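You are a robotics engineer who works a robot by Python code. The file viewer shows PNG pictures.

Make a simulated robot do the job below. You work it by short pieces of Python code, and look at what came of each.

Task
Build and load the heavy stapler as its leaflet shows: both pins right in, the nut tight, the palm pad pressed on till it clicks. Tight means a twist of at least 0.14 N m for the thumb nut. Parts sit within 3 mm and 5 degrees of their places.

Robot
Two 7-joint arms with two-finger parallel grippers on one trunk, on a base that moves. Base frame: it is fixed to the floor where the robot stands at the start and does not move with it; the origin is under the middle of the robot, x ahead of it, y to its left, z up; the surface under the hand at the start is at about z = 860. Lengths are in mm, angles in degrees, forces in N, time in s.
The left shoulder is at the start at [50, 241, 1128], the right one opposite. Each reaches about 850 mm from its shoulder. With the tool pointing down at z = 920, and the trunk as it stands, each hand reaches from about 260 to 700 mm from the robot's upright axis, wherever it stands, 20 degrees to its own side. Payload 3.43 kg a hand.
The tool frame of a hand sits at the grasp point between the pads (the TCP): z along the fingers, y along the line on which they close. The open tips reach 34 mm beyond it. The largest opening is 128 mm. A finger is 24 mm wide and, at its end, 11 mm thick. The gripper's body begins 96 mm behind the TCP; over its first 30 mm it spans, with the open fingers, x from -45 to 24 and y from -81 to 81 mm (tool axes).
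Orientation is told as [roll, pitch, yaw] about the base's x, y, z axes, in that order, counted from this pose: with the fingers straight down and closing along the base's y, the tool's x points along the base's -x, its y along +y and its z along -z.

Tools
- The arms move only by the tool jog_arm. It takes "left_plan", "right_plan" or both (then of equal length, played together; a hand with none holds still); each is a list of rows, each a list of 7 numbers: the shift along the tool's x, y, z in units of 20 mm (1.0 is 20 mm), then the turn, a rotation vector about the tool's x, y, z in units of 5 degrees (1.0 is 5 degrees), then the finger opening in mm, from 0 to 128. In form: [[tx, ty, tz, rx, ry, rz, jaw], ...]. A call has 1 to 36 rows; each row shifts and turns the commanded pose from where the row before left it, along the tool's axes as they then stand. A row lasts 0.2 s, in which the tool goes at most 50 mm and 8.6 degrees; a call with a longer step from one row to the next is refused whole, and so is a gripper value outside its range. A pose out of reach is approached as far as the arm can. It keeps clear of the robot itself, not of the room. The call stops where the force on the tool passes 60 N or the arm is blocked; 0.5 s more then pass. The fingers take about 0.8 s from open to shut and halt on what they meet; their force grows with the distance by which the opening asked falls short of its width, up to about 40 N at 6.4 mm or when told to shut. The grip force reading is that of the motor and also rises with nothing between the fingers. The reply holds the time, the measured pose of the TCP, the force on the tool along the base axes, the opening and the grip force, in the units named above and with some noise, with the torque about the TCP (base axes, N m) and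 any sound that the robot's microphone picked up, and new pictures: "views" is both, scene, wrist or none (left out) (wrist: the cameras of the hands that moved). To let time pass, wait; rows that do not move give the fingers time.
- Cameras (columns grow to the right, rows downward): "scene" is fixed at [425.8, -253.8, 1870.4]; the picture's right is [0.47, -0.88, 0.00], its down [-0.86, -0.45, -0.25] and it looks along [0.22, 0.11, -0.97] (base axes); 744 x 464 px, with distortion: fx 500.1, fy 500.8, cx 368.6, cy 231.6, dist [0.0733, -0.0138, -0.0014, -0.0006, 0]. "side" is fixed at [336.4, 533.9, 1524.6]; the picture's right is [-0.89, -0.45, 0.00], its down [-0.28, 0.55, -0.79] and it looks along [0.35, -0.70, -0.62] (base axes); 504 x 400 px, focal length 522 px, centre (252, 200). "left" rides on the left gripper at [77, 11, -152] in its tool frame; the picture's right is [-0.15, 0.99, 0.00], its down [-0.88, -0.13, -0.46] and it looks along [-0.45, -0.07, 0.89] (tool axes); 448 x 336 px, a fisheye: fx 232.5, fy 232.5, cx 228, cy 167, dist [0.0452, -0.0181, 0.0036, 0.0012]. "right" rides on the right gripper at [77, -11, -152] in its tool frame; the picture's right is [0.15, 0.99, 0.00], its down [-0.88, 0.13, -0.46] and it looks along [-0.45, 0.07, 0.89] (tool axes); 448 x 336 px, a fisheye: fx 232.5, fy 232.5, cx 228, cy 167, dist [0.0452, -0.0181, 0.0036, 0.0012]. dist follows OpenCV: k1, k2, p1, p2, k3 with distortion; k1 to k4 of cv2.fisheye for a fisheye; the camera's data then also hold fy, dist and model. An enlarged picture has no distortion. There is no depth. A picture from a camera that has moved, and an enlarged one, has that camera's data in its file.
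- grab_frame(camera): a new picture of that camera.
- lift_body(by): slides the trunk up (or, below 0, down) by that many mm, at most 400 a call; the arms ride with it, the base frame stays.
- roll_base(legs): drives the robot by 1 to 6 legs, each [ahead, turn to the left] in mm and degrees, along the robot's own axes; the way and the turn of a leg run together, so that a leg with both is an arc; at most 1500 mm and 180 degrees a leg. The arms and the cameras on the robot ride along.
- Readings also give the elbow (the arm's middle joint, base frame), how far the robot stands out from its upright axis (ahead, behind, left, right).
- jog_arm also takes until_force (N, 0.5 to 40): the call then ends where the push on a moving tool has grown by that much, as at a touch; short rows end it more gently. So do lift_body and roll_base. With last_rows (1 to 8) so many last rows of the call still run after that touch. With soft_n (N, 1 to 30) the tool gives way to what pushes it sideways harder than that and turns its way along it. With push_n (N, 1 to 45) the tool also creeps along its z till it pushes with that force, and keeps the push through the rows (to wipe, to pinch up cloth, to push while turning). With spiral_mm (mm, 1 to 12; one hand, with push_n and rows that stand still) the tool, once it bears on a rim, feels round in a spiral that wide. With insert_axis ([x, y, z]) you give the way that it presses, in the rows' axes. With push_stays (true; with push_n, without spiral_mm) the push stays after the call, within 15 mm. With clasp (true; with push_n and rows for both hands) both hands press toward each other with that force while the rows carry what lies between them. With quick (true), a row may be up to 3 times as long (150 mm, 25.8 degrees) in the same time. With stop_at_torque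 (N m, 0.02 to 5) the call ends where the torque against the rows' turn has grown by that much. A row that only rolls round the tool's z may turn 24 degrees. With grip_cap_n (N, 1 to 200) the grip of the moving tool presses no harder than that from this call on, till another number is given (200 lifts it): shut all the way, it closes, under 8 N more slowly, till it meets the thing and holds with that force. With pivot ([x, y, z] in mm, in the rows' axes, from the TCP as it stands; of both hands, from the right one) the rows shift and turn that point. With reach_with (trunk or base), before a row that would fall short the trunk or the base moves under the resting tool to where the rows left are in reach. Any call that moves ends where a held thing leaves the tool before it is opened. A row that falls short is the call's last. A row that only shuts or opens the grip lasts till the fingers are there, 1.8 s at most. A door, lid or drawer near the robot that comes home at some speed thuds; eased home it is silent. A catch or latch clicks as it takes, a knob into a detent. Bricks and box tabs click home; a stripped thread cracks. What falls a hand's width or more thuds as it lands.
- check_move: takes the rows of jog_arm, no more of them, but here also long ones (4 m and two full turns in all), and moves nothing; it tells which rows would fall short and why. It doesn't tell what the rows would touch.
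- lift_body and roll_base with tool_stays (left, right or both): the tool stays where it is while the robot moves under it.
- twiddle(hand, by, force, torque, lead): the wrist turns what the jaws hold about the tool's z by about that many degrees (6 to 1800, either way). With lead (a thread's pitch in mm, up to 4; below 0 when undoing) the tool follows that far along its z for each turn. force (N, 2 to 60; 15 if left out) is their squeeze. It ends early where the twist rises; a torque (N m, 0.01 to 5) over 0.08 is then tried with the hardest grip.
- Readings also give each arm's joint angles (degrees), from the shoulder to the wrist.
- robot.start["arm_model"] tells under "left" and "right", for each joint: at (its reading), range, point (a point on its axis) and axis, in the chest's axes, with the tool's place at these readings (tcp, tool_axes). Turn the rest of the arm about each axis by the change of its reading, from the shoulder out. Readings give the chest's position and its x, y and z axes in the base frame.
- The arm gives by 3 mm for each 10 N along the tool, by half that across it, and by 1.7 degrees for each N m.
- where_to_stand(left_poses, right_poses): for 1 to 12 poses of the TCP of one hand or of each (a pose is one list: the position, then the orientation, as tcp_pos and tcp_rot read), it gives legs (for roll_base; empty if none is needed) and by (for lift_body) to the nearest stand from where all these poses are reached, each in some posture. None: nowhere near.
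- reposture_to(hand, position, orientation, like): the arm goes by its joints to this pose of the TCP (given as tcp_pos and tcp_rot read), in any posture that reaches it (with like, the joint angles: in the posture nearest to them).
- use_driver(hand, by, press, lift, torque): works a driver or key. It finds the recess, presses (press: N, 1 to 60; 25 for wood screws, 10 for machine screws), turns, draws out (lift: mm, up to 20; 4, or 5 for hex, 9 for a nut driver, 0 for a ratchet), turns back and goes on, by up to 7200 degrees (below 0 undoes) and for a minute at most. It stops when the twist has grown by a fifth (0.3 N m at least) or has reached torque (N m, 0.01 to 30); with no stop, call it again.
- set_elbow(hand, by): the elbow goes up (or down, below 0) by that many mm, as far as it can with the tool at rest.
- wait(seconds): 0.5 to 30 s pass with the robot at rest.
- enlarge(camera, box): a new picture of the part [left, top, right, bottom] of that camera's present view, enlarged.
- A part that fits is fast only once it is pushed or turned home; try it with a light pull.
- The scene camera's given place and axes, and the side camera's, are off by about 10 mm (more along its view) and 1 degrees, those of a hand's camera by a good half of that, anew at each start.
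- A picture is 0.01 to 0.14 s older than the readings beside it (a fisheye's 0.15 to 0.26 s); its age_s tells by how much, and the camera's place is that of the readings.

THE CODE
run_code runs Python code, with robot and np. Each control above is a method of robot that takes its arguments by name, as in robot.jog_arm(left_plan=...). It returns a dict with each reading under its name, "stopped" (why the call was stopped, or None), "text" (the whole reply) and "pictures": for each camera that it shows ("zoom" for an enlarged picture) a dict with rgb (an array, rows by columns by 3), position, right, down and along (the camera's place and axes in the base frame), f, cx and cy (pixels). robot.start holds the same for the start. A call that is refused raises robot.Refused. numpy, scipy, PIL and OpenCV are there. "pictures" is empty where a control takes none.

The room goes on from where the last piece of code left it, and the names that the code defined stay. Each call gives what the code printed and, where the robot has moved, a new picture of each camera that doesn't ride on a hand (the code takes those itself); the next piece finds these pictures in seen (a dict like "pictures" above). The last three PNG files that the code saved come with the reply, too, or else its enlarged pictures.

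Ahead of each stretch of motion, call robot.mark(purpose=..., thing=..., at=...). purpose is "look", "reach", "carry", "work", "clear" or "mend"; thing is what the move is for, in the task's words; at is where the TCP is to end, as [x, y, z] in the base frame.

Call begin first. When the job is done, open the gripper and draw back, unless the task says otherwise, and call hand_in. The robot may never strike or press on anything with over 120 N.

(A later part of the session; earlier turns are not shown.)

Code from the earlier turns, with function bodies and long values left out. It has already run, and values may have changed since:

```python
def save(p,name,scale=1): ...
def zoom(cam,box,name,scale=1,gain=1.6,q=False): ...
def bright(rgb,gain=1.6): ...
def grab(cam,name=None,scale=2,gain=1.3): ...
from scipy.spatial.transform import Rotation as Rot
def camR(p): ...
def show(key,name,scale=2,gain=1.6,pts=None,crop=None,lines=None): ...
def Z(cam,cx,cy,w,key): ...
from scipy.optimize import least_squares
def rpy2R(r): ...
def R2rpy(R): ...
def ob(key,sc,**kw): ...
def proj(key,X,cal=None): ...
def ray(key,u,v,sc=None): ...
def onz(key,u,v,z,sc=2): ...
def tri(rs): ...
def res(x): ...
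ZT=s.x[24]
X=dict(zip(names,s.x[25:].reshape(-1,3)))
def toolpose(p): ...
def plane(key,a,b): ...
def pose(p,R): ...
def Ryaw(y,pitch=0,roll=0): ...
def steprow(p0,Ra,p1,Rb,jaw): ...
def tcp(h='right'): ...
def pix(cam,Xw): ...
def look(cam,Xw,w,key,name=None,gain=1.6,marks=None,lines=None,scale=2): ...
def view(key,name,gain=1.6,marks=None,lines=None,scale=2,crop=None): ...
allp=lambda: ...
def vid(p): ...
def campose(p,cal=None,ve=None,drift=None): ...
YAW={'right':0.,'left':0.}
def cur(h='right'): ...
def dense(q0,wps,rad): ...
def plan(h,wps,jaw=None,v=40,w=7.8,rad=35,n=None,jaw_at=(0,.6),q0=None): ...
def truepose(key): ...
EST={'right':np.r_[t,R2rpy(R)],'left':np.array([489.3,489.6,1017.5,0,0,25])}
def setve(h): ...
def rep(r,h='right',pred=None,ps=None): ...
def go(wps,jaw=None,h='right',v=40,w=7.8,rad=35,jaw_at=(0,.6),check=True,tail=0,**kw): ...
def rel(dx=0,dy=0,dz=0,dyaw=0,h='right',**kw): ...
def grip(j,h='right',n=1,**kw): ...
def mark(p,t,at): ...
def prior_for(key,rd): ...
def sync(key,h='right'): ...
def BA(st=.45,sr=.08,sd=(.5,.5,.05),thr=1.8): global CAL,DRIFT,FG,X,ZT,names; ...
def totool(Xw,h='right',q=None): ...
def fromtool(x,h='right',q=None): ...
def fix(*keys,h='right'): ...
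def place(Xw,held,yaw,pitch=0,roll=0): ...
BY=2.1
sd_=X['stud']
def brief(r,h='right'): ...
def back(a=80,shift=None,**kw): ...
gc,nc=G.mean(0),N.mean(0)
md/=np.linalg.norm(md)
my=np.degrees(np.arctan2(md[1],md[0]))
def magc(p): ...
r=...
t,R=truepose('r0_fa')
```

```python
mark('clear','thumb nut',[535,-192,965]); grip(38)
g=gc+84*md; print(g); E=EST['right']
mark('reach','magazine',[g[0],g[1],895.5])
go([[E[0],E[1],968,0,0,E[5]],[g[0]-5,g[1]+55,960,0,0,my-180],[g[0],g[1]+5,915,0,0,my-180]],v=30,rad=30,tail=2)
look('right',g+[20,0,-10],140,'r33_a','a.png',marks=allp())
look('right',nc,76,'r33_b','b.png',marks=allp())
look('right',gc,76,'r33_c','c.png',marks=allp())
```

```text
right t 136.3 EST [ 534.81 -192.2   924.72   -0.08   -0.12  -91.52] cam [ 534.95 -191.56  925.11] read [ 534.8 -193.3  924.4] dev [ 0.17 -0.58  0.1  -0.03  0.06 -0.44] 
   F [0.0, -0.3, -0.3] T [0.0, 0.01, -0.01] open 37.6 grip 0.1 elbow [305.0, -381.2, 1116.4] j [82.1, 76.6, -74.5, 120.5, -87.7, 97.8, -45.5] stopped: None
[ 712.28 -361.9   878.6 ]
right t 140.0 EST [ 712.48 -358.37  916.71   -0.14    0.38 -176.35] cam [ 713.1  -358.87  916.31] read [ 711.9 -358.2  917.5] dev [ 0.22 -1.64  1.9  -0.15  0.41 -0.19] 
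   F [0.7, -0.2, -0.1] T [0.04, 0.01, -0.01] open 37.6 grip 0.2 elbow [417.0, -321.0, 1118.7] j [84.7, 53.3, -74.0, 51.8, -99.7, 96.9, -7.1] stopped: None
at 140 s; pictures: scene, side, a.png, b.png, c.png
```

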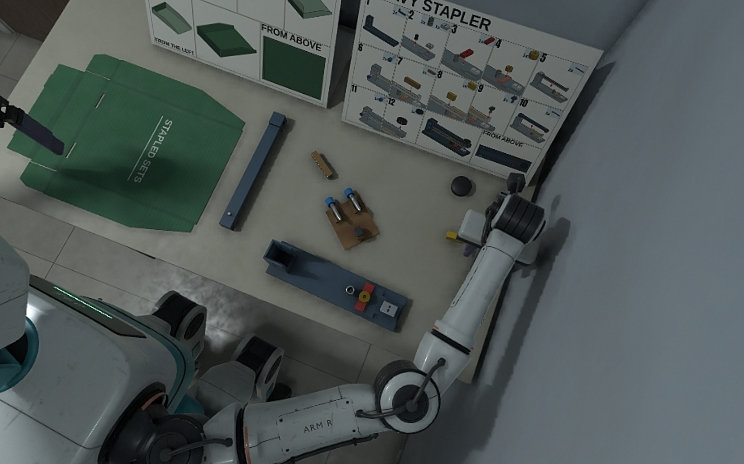

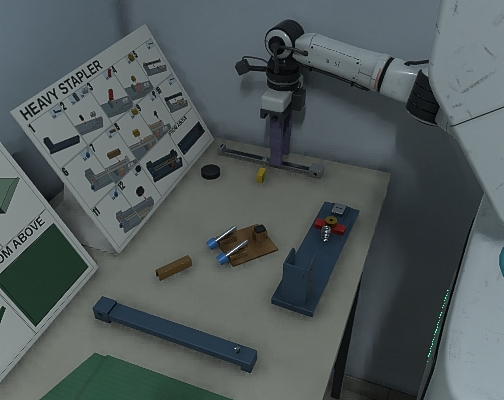

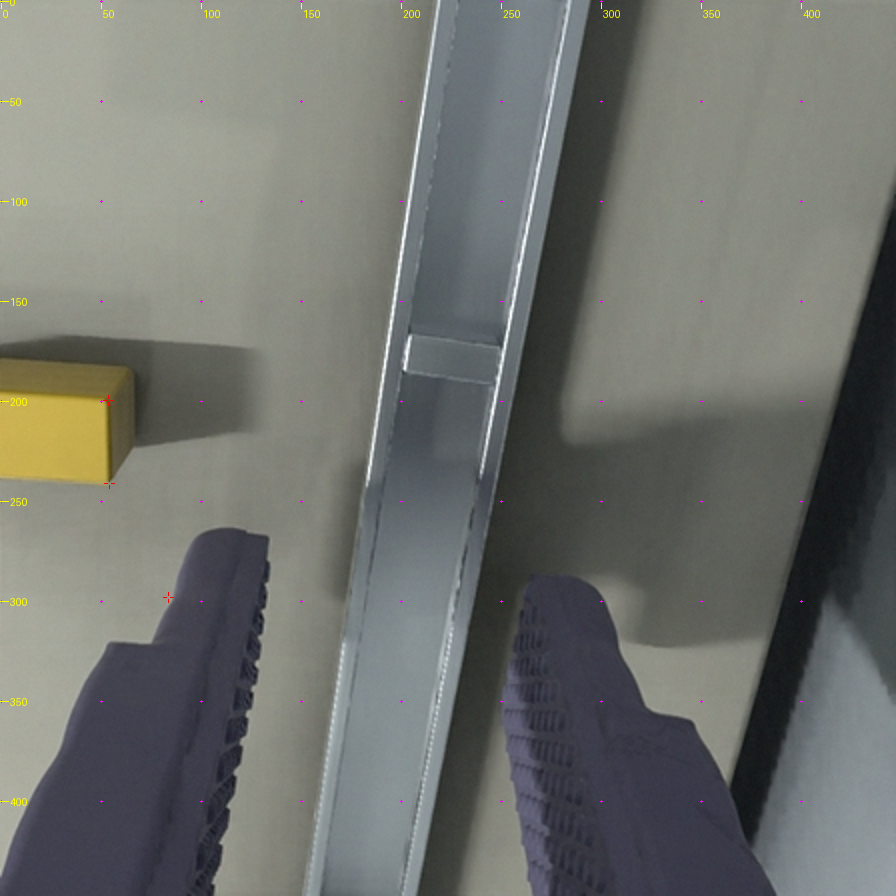

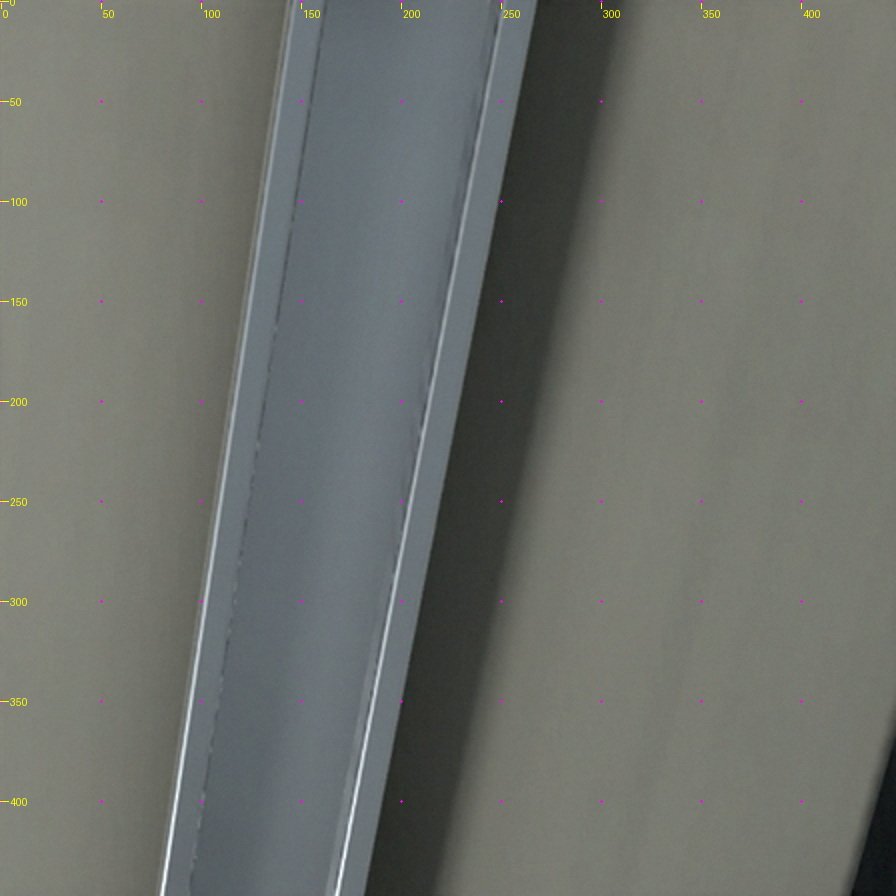

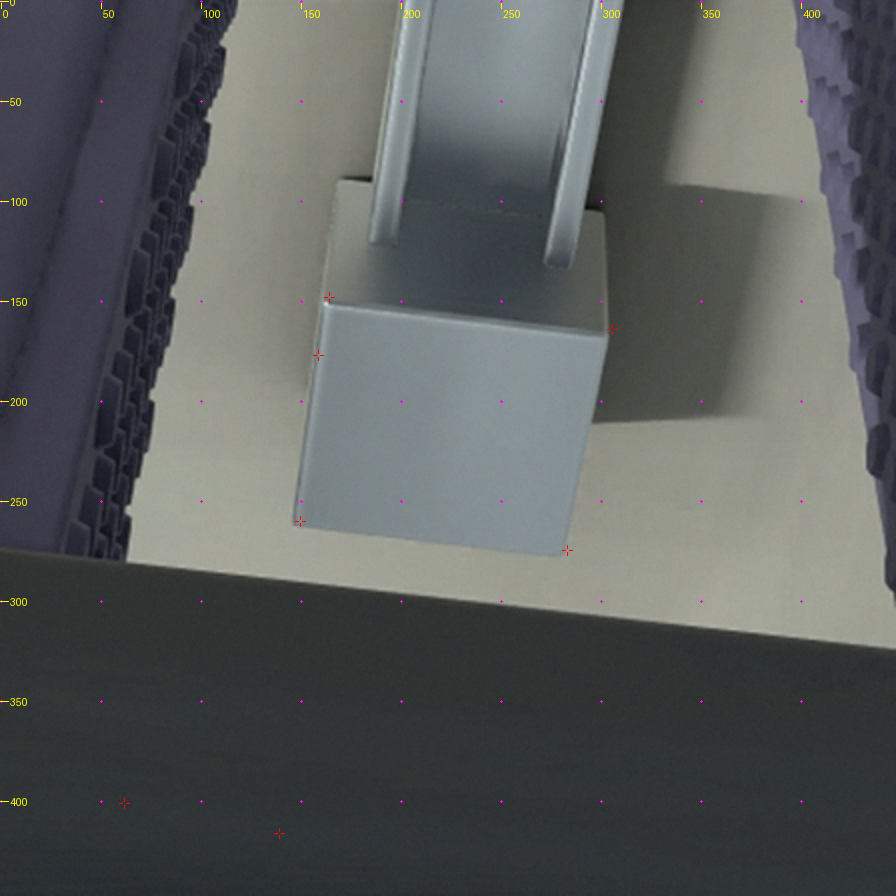

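```python
ob('r33_c',2,G1=(325,302),G2=(608,334),G3=(564,556),G4=(294,524)); ob('r33_a',2,Y2=(110,397),Y3=(109,484),DFL=(411,333),DFR=(502,345),DRR=(497,384),DRL=(405,371))
ob('sc_mag1',2,DRL=(833,822),DRR=(907,852),DFL=(845,793),DFR=(919,823)); ob('sd_mag1',2,DRL=(838,347),DRR=(868,311),DFL=(814,341),DFR=(841,304))
BA(); sync('r33_a')
G=np.array([X[n] for n in('G1','G2','G3','G4')]); N=np.array([X[n] for n in('N1','N2','N3','N4')])
gc,nc=G.mean(0),N.mean(0); md=(nc-gc); md[2]=0; md/=np.linalg.norm(md); my=np.degrees(np.arctan2(md[1],md[0])); mperp=np.array([-md[1],md[0],0]); print(gc,my)
MAG={n:magc(X[n]) for n in('G1','G2','G3','G4','N1','N2','N3','N4','DFL','DFR','DRL','DRR','GH')}; print(MAG)
g=gc+84*md
r=go([[g[0],g[1],906,0,0,my-180],[g[0],g[1],ZT+36.3,0,0,my-180]],v=8,rad=4,tail=1,until_force=6)
look('right',g+[10,0,-10],140,'r34_a','a.png',marks=allp())
```

```text
{'scene': array([4.8 , 0.53, 9.33, 0.46, 0.15, 1.06]), 'side': array([-0.17, -1.6 ,  3.75, -0.17,  0.15,  0.37]), 'left': array([-0.82, -0.64, -0.77,  0.25,  0.08,  0.05]), 'right': array([-0.5 , -0.91, -2.44, -0.48, -0.25, -0.12])} [859.44  11.74   0.58  33.76] drift [-0.06 -0.09 -0.  ] rms 0.4137892505674548 cost 138.68511842157085
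   l0_fa [ 0.11  0.46  0.12  0.   -0.02  0.05] [-0.23 -0.1   0.23]
   l1_a [-0.33 -0.05  0.16 -0.01  0.09 -0.07] [ 0.56  0.11 -1.05]
   r5_a [-0.3  -0.93  0.5  -0.01  0.01 -0.15] [-0.13 -0.13 -0.58]
   r0_fa [-0.37  0.31 -0.24  0.06 -0.05 -0.02] [ 0.25  0.25 -0.05]
   r2_a [ 0.22 -1.43  1.   -0.08  0.14 -0.04] [ 0.39 -0.28 -0.7 ]
   r3_a [ 0.26 -0.08  0.01 -0.   -0.   -0.  ] [-0.2   0.06  0.3 ]
   r22_a [ 0.19 -0.18 -0.17  0.01  0.    0.  ] [ 0.01 -0.4  -0.16]
   r8_a [ 0.01  0.44  0.04 -0.   -0.    0.01] [ 0.49 -0.48  0.08]
   r17_a [ 0.23  0.16 -0.11  0.01 -0.01  0.03] [-0.73 -1.26 -0.8 ]
   r13_a [-0.39 -0.43 -0.38 -0.01  0.01  0.01] [-0.3  -0.55 -0.39]
   r12_a [-0.17 -0.18  0.37 -0.    0.01 -0.02] [-0.4  -0.8  -0.68]
   r15_a [-0.08  0.35  0.14  0.   -0.01 -0.02] [-0.77 -0.32 -0.16]
   r10_a [-0.17 -0.19 -0.09 -0.01  0.01  0.  ] [ 0.36 -1.12 -0.76]
   r1_a [-0.15 -1.98 -0.25  0.02  0.02 -0.13] [-0.64  0.04 -0.1 ]
   r19_a [ 1.08  0.51  0.22  0.01 -0.02 -0.  ] [-0.32 -0.06 -0.24]
   r33_a [ 0.02  0.08 -0.36  0.02 -0.01  0.2 ] [-0.6   0.34  0.6 ]
   ('r2_a', 'r2_a', 1) [1.99 0.33]
   ('r3_a', 'r3_a', 1) [-1.85 -0.43]
EST [ 712.52 -358.45  916.54   -0.17    0.42 -176.17]
[ 628.34 -367.46  878.81] 3.790255059148
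{'G1': array([13.61, 13.36, 19.39]), 'G2': array([ 13.82, -13.31,  19.3 ]), 'G3': array([-13.71, -13.33,  19.41]), 'G4': array([-13.72,  13.28,  19.38]), 'N1': array([233.82,  10.67,  19.75]), 'N2': array([233.91, -10.7 ,  19.33]), 'N3': array([222.21, -10.68,  19.4 ]), 'N4': array([222.06,  10.71,  19.71]), 'DFL': array([125.95,   6.53,  10.23]), 'DFR': array([126.04,  -6.96,  10.08]), 'DRL': array([120.52,   6.66,  10.29]), 'DRR': array([120.44,  -7.03,   9.94]), 'GH': array([-0.79, 13.55,  9.88])}
right t 141.6 EST [ 712.08 -361.58  895.25    0.08   -0.05 -176.41] cam [ 712.5  -360.64  894.61] read [ 711.5 -361.8  894.8] dev [-0.16  0.69 -1.04  0.14 -0.08 -0.34] 
   F [0.2, -0.1, -0.5] T [0.0, 0.03, 0.03] open 37.6 grip 0.0 elbow [413.1, -320.6, 1109.8] j [82.5, 53.0, -74.4, 50.8, -99.7, 94.7, -7.6] stopped: None
at 142 s; pictures: scene, side, a.png
```

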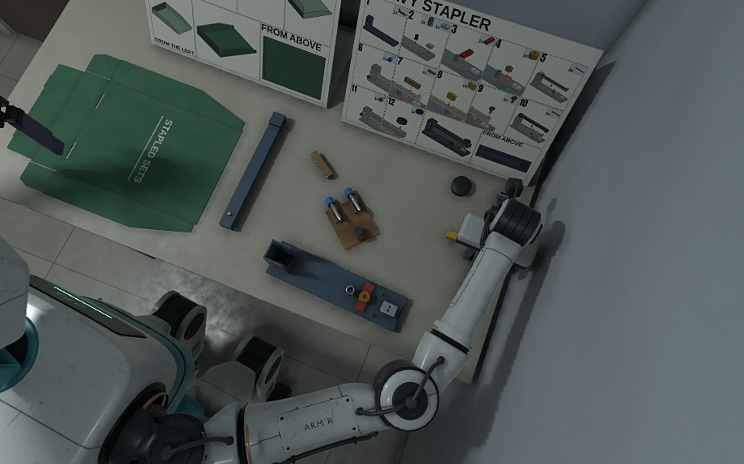

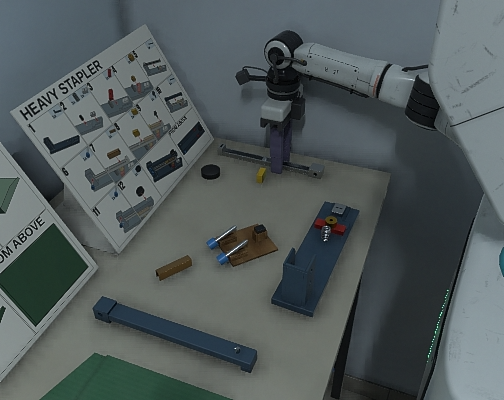

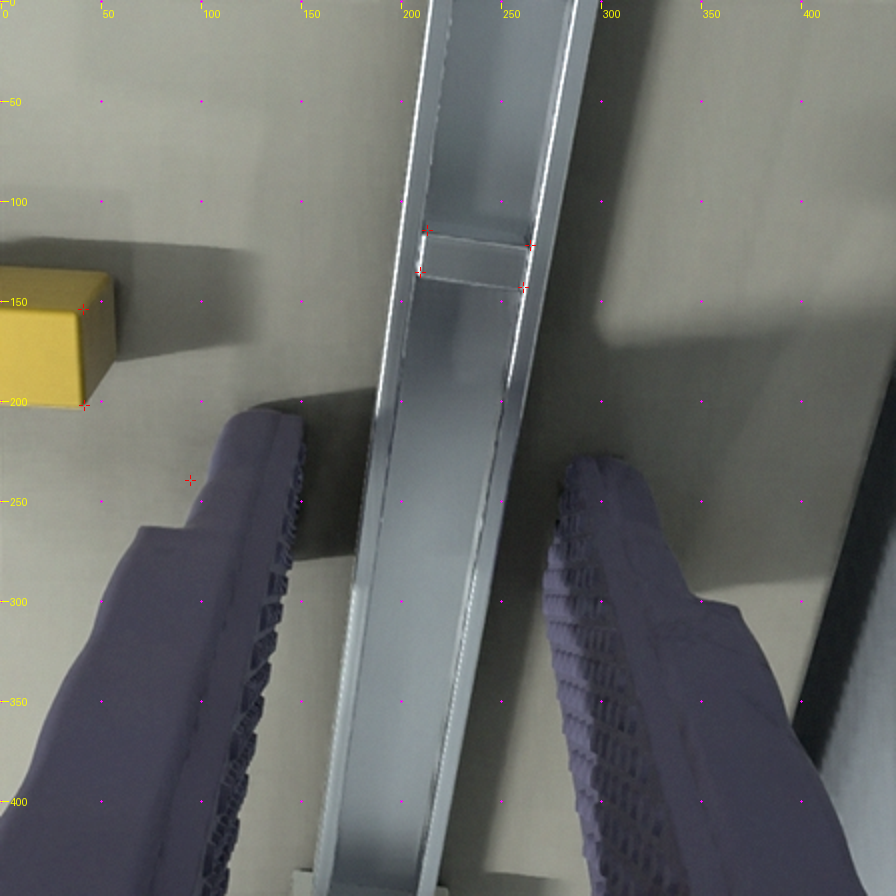

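```python
r=grip(12,n=2,grip_cap_n=30)
assert r['right_opening']>16
look('right',gc,76,'r35_c',None); look('right',g+40*md+[0,0,-10],90,'r35_a',None)
E=EST['right'].copy(); HM=E[2]-ZT; print(HM)
bx=np.array([np.cos(np.radians(BY)),np.sin(np.radians(BY)),0]); bf=np.array([bx[1],-bx[0],0])
HC=X['HL']+bx*19.9; print(HC,(X['HL']+X['HL2'])/2,(X['stud']-HC)@bx,(X['stud']-HC)@bf,(X['post']-HC)@bx)
q=np.r_[(HC+bf*(84+2))[:2],958+HM+8,0,0,BY-270]; print(q)
mark('carry','magazine',[q[0],q[1],938])
go([E+[0,12,55,0,0,0],np.r_[(E[:2]+q[:2])/2,1012,0,0,(E[5]+q[5])/2],q+[3,-12,10,0,0,0],q],v=35,w=6.5,rad=[25,60,8],tail=2)
look('right',HC+[0,0,55],90,'r36_a','a.png',marks=allp())
look('side',HC+[0,0,45],84,'sd36','b.png',marks=allp())
look('scene',HC+[0,-20,45],124,'sc36','c.png',marks=allp())
```

```text
right t 143.0 EST [ 711.99 -361.51  894.91    0.11   -0.07 -176.48] cam [ 712.4  -360.87  894.41] read [ 711.4 -362.   894.7] dev [-0.18  0.15 -0.7   0.06 -0.03 -0.12] 
   F [0.3, -0.4, 0.9] T [0.04, 0.02, 0.03] open 19.9 grip 26.9 elbow [413.1, -320.6, 1109.8] j [82.5, 53.0, -74.4, 50.8, -99.7, 94.7, -7.6] stopped: None
35.464043559959464
[528.86 -15.61 911.68] [529.03 -15.71 911.42] -0.17609148265750346 176.87472394949717 -0.03466715498084535
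[ 532.01 -101.55 1001.46    0.      0.   -267.9 ]
right t 147.1 EST [ 533.18 -102.52 1001.84    0.     -0.3  -267.85] cam [ 533.42 -102.27 1002.36] read [ 533.2 -103.  1001.4] dev [ 1.3  -1.08  0.42  0.   -0.32  0.05] 
   F [-0.2, -0.7, -2.2] T [0.04, -0.03, 0.0] open 19.9 grip 27.1 elbow [375.6, -344.4, 1153.6] j [97.5, 61.4, -75.9, 121.1, -75.6, 105.4, 149.1] stopped: None
at 147 s; pictures: scene, side, a.png, b.png, c.png
```

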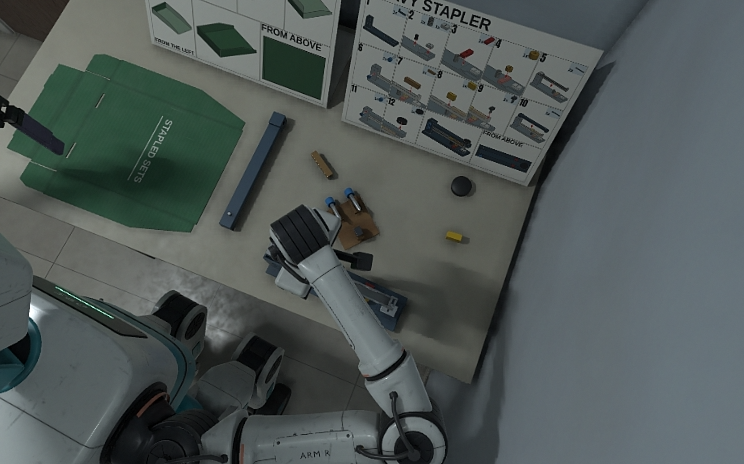

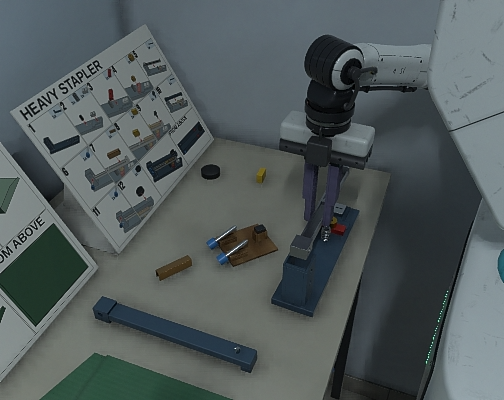

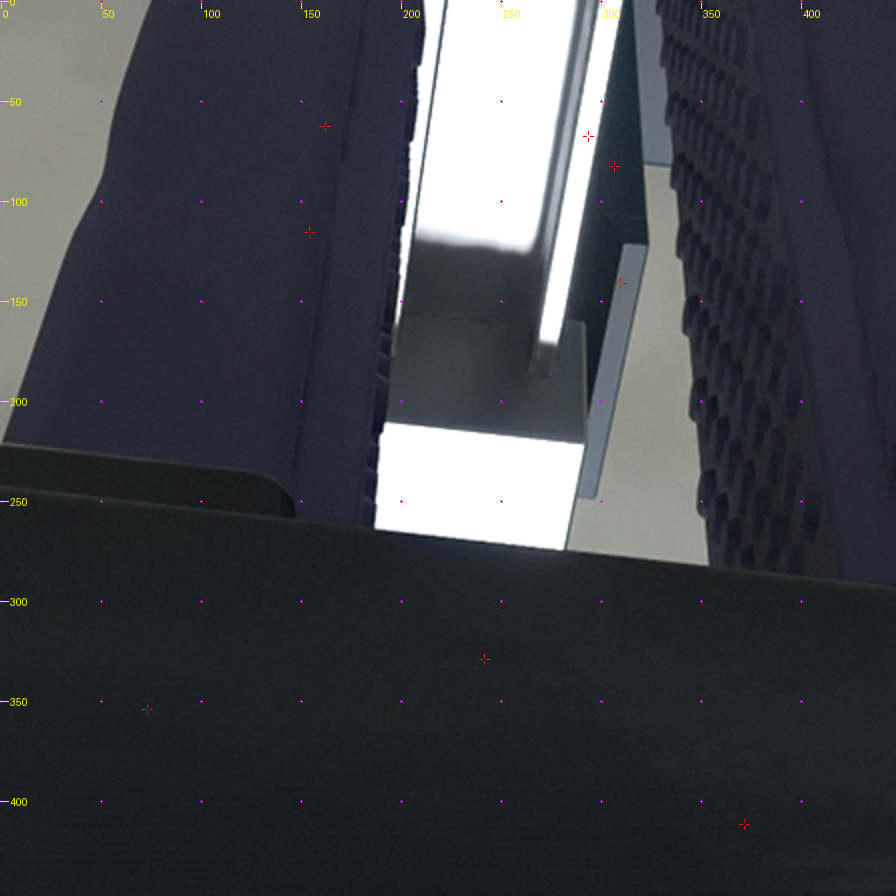

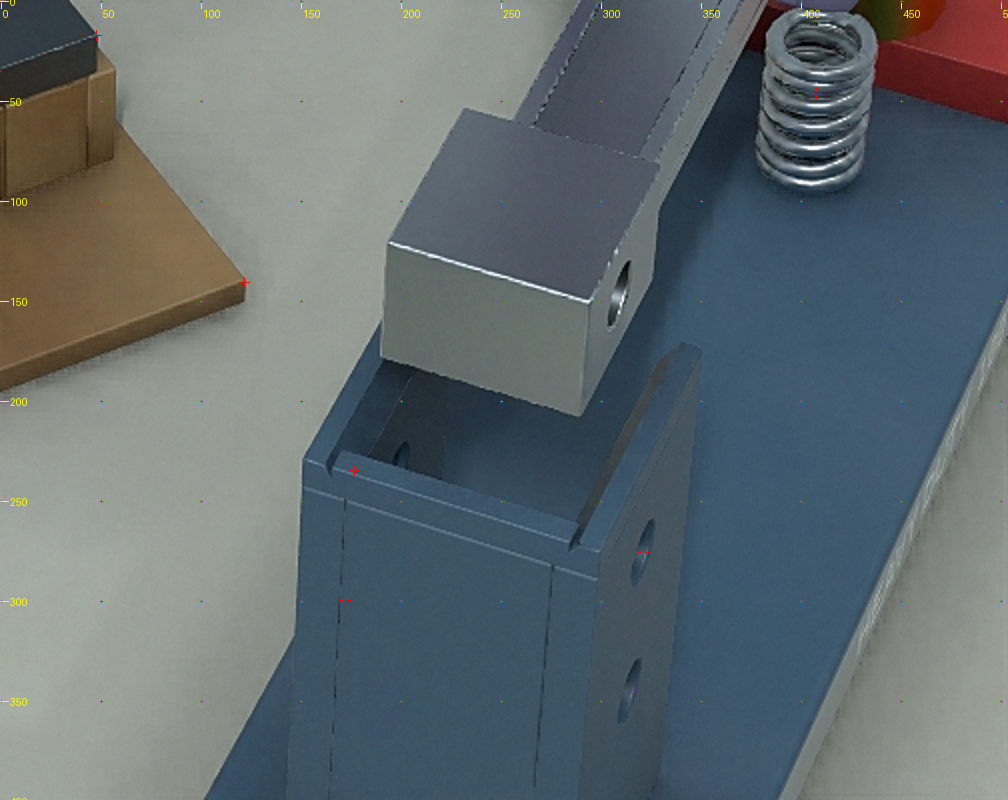

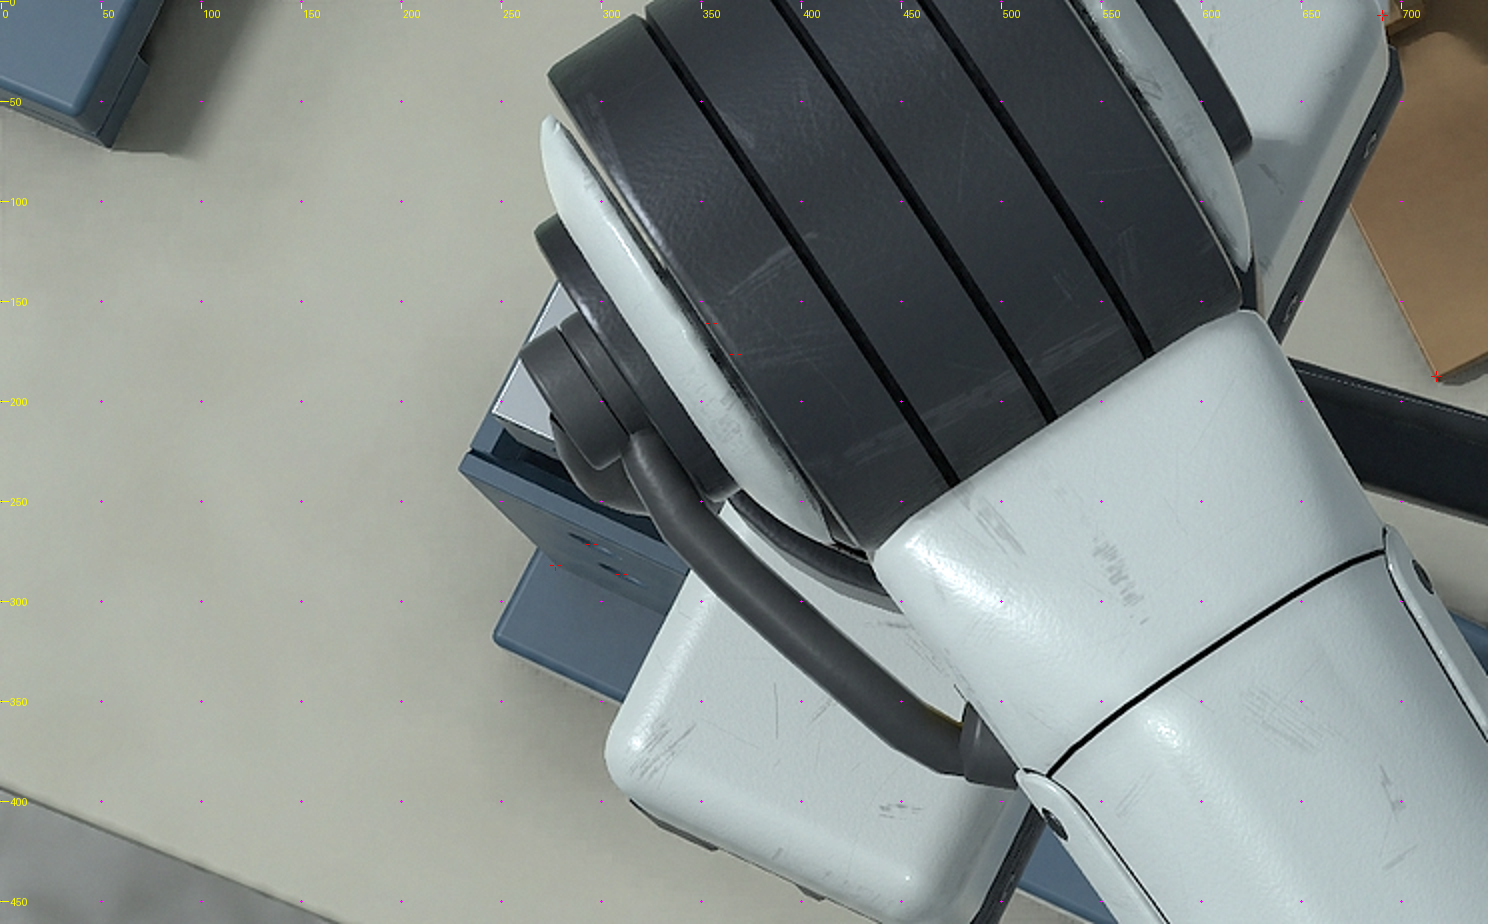

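```python
def fitpose(model,obs,x0):
    def res(x):
        R=Rot.from_euler('xyz',x[3:],degrees=True).as_matrix()
        return np.r_[np.concatenate([proj(k,x[:3]+R@np.array(model[n],float))-(np.array([u,v])/2-.5) for k,n,u,v in obs]),(x-x0)/20]
    s=least_squares(res,np.array(x0,float)); print('fit',s.x,'res',s.fun[:-6]); return s.x
def mpts(model,x): return [x[:3]+Rot.from_euler('xyz',x[3:],degrees=True).as_matrix()@np.array(p,float) for p in model.values()]
for n in('G1','G2','G3','G4'): MAG[n+'b']=MAG[n]*[1,1,0]
mo=[('sd36','G1',464,108),('sd36','G2',661,162),('sd36','G3',592,300),('sd36','G4',388,241),('sd36','G4b',380,358),('sd36','G3b',581,417),('sc36','G3',492,412),('r36_a','G2',586,443)]
xm=fitpose(MAG,mo,[529,-17,966,0,0,BY-90])
look('scene',HC+bf*200+[0,0,60],124,'sc37','a.png',marks=mpts(MAG,xm))
look('right',HC+bf*140+[0,0,40],150,'r37','b.png',1.2,marks=mpts(MAG,xm)+allp())
```

```text
fit [529.5  -19.02 968.47   0.     0.77 -86.88] res [-1.87  0.42 -0.33  0.82 -0.27  0.12 -0.1   0.69  0.35 -1.03  0.1  -1.36 -0.06 -0.24  1.88 -0.22]
at 147 s; pictures: a.png, b.png
```

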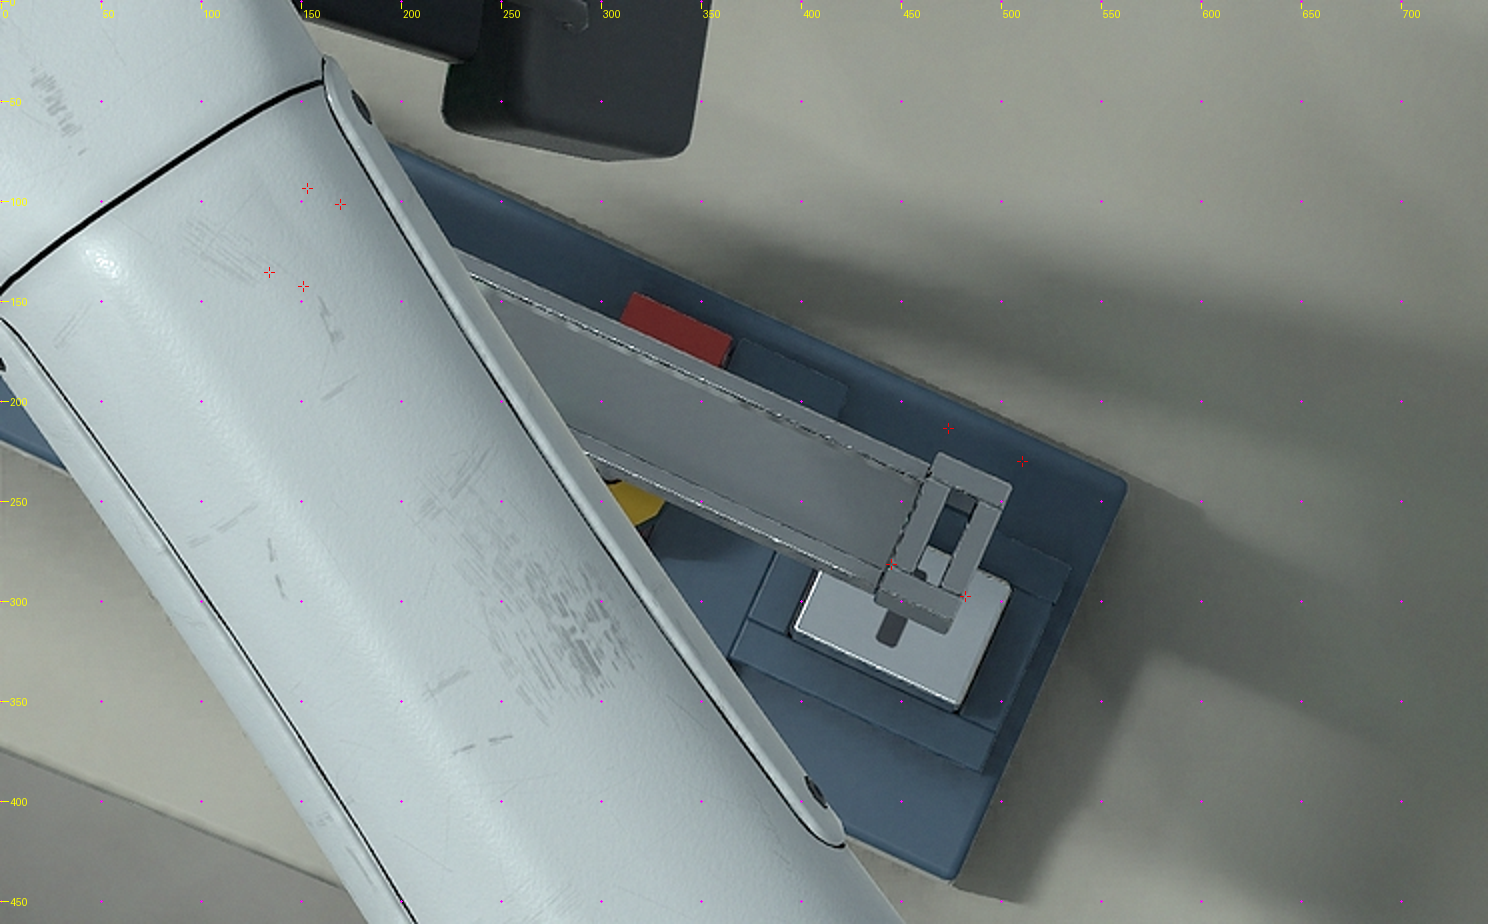

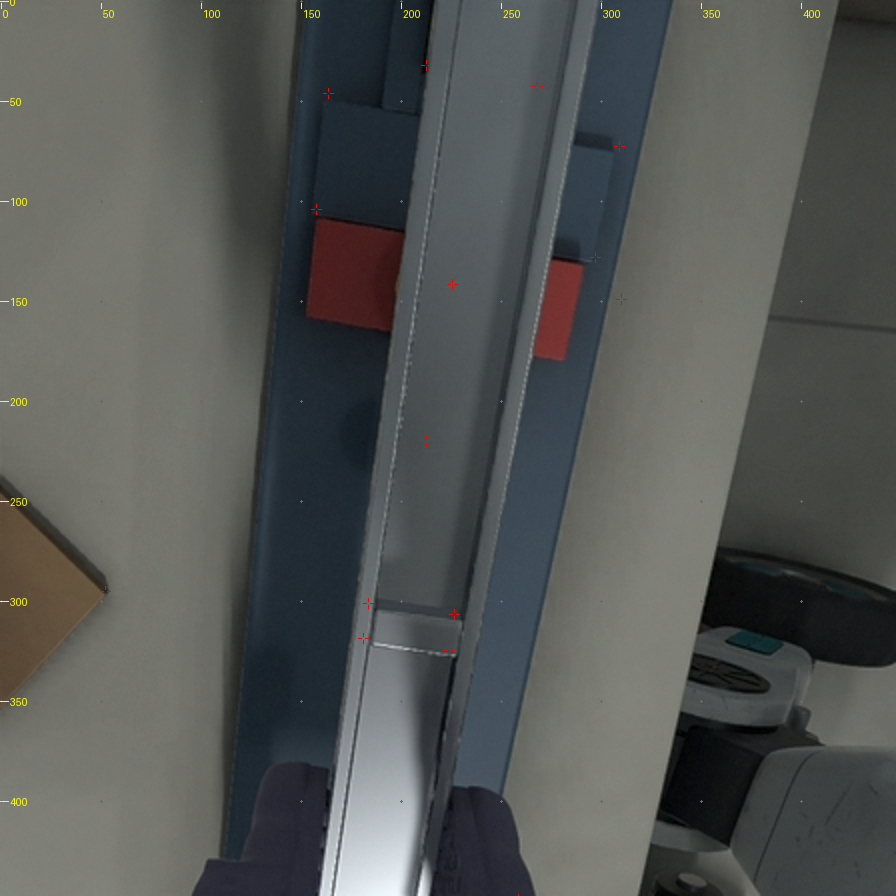

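```python
ob('r37',2,L2=(324,101),L3=(613,151),L4=(591,261),T2=(104,594)); fix('r37')
mo+=[('sc37','N4',939,452),('sc37','N1',1012,485),('sc37','N2',956,620),('sc37','N3',881,587),('r37','DFL',378,611),('r37','DFR',461,620),('r37','DRR',456,656),('r37','DRL',373,644)]
xm=fitpose(MAG,mo,xm); print('block rel: across',(xm[:3]-HC)@bx,'fwd',(xm[:3]-HC)@bf,'in tool',totool(xm[:3]))
```

```text
fix [-0.51 -0.77  0.25 -0.04  0.01 -0.06] res 1.0455308491089568
EST [ 532.66 -103.29 1002.09    0.02   -0.26 -267.91]
fit [529.33 -19.09 968.3   -0.2    0.86 -87.75] res [-0.37  0.73  0.7   1.84 -0.83  0.59 -0.1   0.41  0.55 -1.19 -0.24 -0.75 -0.17 -0.62  0.45  1.68  0.52 -0.06  0.79  0.28 -0.46  0.05  0.31 -0.36 -0.31 -1.43
  0.89 -0.02  0.44 -0.35 -0.7  -0.6 ]
block rel: across 0.34781248826852373 fwd 3.501008311073296 in tool [-84.11   0.25  34.17]
at 147 s; pictures: none, as the robot has not moved
```

```python
def inhand(x,h='right'):
    Rt=rpy2R(EST[h][3:]); return totool(x[:3],h),Rt.T@Rot.from_euler('xyz',x[3:],degrees=True).as_matrix()
def toolfor(ih,pos,e,h='right'):
    Rt=Rot.from_euler('xyz',e,degrees=True).as_matrix()@ih[1].T; a=R2rpy(Rt); a[2]+=360*np.round((EST[h][5]-a[2])/360)
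    return np.r_[np.asarray(pos,float)-Rt@ih[0],a]
ih=inhand(xm); ZS=HC[2]-10
def mq(f,z,a=0): return toolfor(ih,np.r_[(HC+bf*f+bx*a)[:2],z],[0,0,BY-90])
print(mq(2.5,962),mq(2.5,ZS))
r=go([mq(2.5,961),mq(2.3,ZS+8)],v=5,rad=3,until_force=5,tail=2)
look('right',HC+[0,0,0],90,'r38_a','a.png',marks=allp())
look('side',HC+[0,-50,10],130,'sd38','b.png',marks=allp())
look('scene',HC+bf*200+[0,0,0],124,'sc38','c.png',marks=mpts(MAG,np.r_[(HC+bf*2.3)[:2],ZS+8,0,0,BY-90]))
```

```text
[ 531.91 -101.8   997.04   -0.19    0.59 -268.06] [ 531.91 -101.8   936.72   -0.19    0.59 -268.06]
right t 150.5 EST [ 531.86 -100.39  944.41   -0.15    0.67 -268.03] cam [ 531.67 -100.46  944.65] read [532.  -99.2 943.9] dev [-0.07  1.77 -0.44  0.05  0.1   0.05] 
   F [0.6, 0.5, -2.0] T [0.02, -0.02, -0.04] open 19.9 grip 27.4 elbow [373.8, -351.3, 1133.2] j [90.7, 62.5, -79.6, 125.0, -83.9, 99.4, 149.9] stopped: None
at 151 s; pictures: scene, side, a.png, b.png, c.png
```

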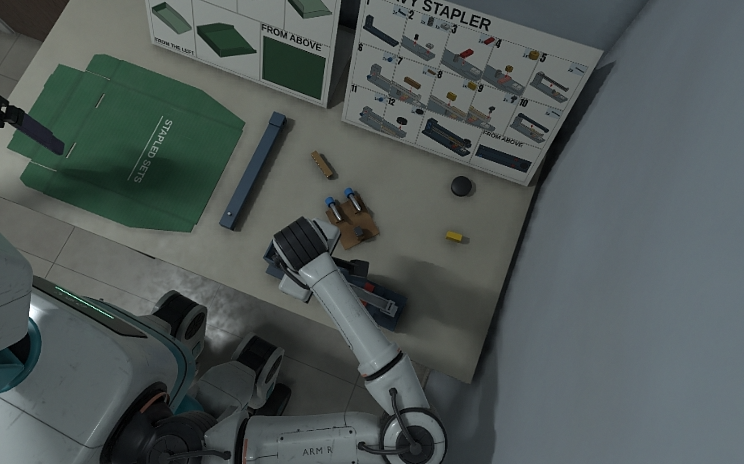

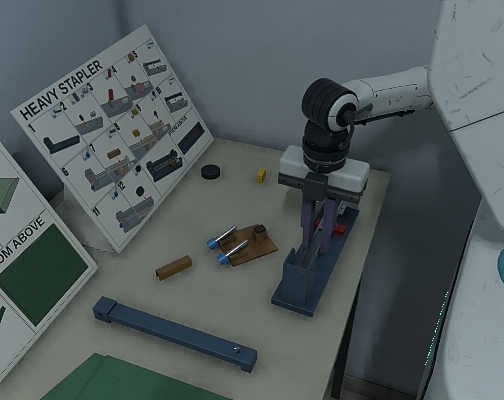

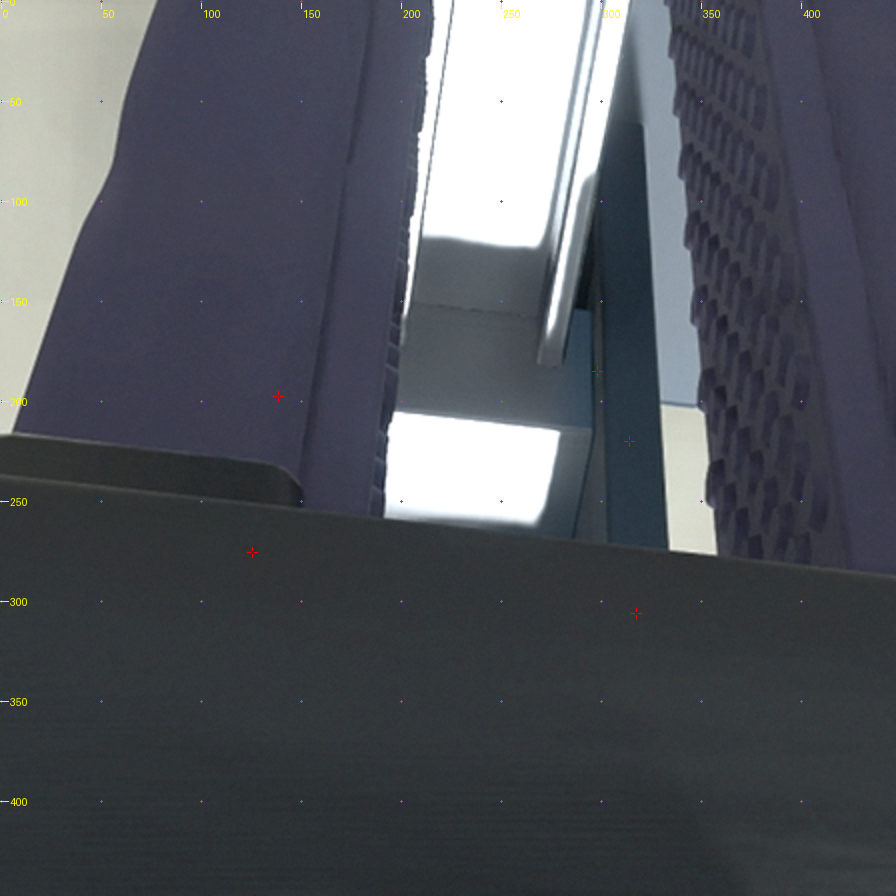

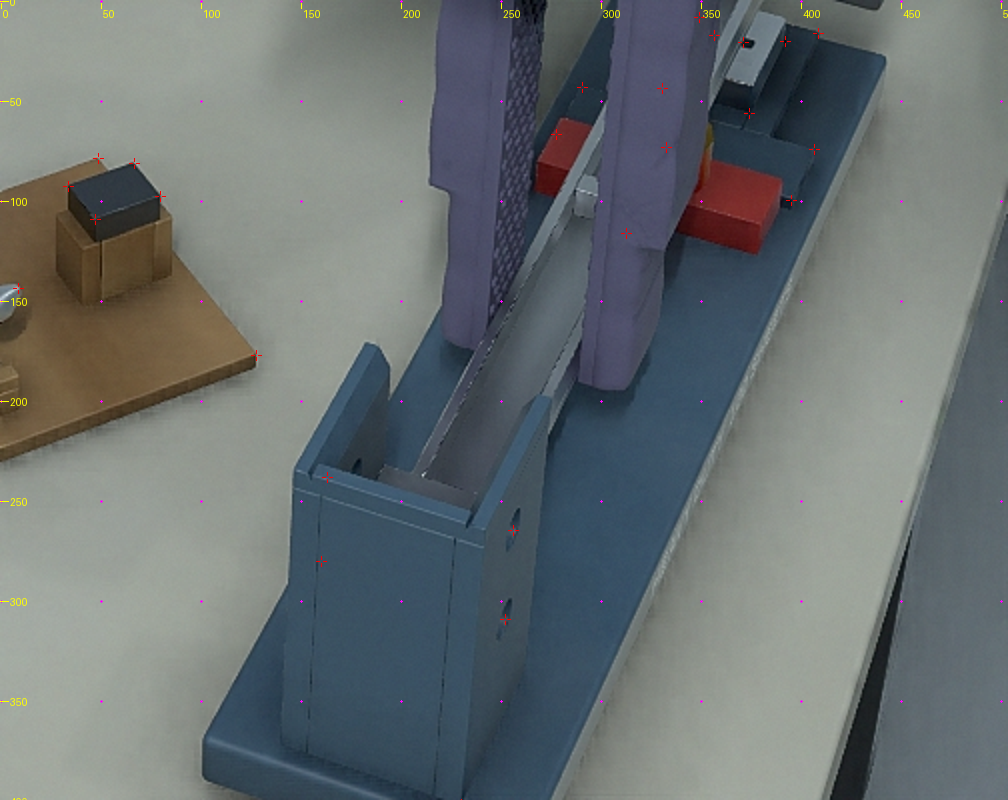

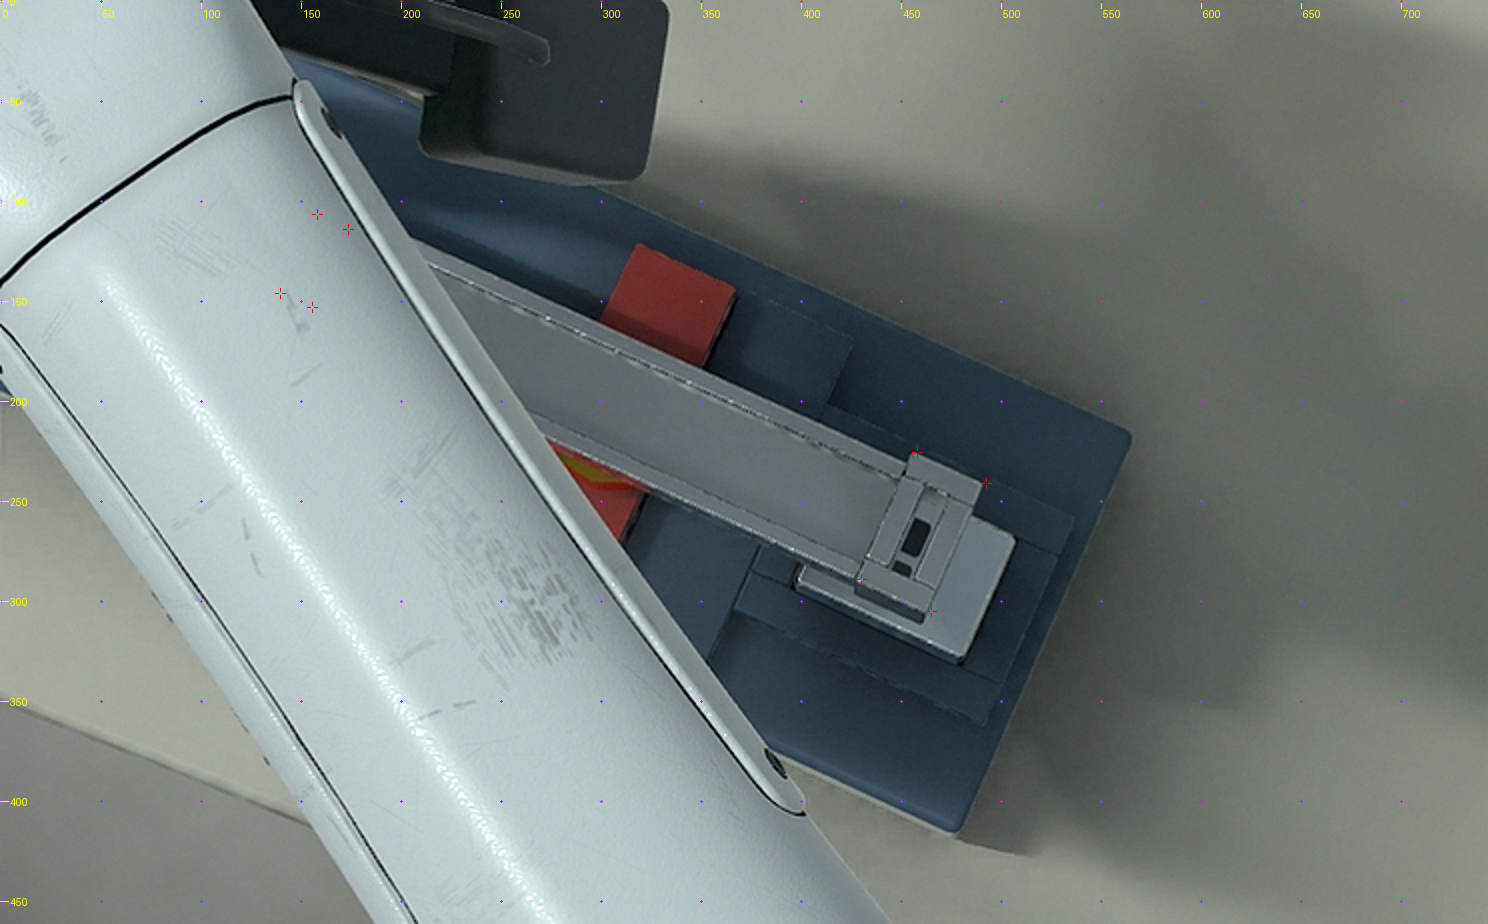

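```python
E=EST['right'].copy()
r=go(E+np.r_[-bf[:2]*.6,-10.5,0,0,0],v=3,until_force=6,tail=1)
look('right',HC+bf*140,150,'r39_a','a.png',1.2,marks=allp()+mpts(MAG,np.r_[HC[:2],ZS,0,0,BY-90]))
look('side',HC+[0,-20,10],84,'sd39','b.png',marks=allp()+mpts(MAG,np.r_[HC[:2],ZS,0,0,BY-90]))
look('scene',HC+bf*200+[0,0,0],124,'sc39','c.png',marks=mpts(MAG,np.r_[HC[:2],ZS,0,0,BY-90]))
```

```text
right t 152.4 EST [ 531.94  -99.11  935.71   -0.02    0.41 -267.79] cam [531.97 -99.23 935.81] read [531.9 -99.  935.6] dev None 
   F [-0.5, -0.2, -1.3] T [0.03, 0.0, -0.01] open 19.9 grip 27.5 elbow [371.9, -349.2, 1130.5] j [89.5, 62.6, -80.0, 125.0, -84.9, 98.3, 149.6] stopped: stopped in row 7 (right hand): the force on the tool changed by as much as was asked; the commanded pose now lies on the row's line, as far along as the tool got
   > stopped in row 7 (right hand): the force on the tool changed by as much as was asked; the commanded pose now lies on the row's line, as far along as the tool got
at 152 s; pictures: scene, side, a.png, b.png, c.png
```

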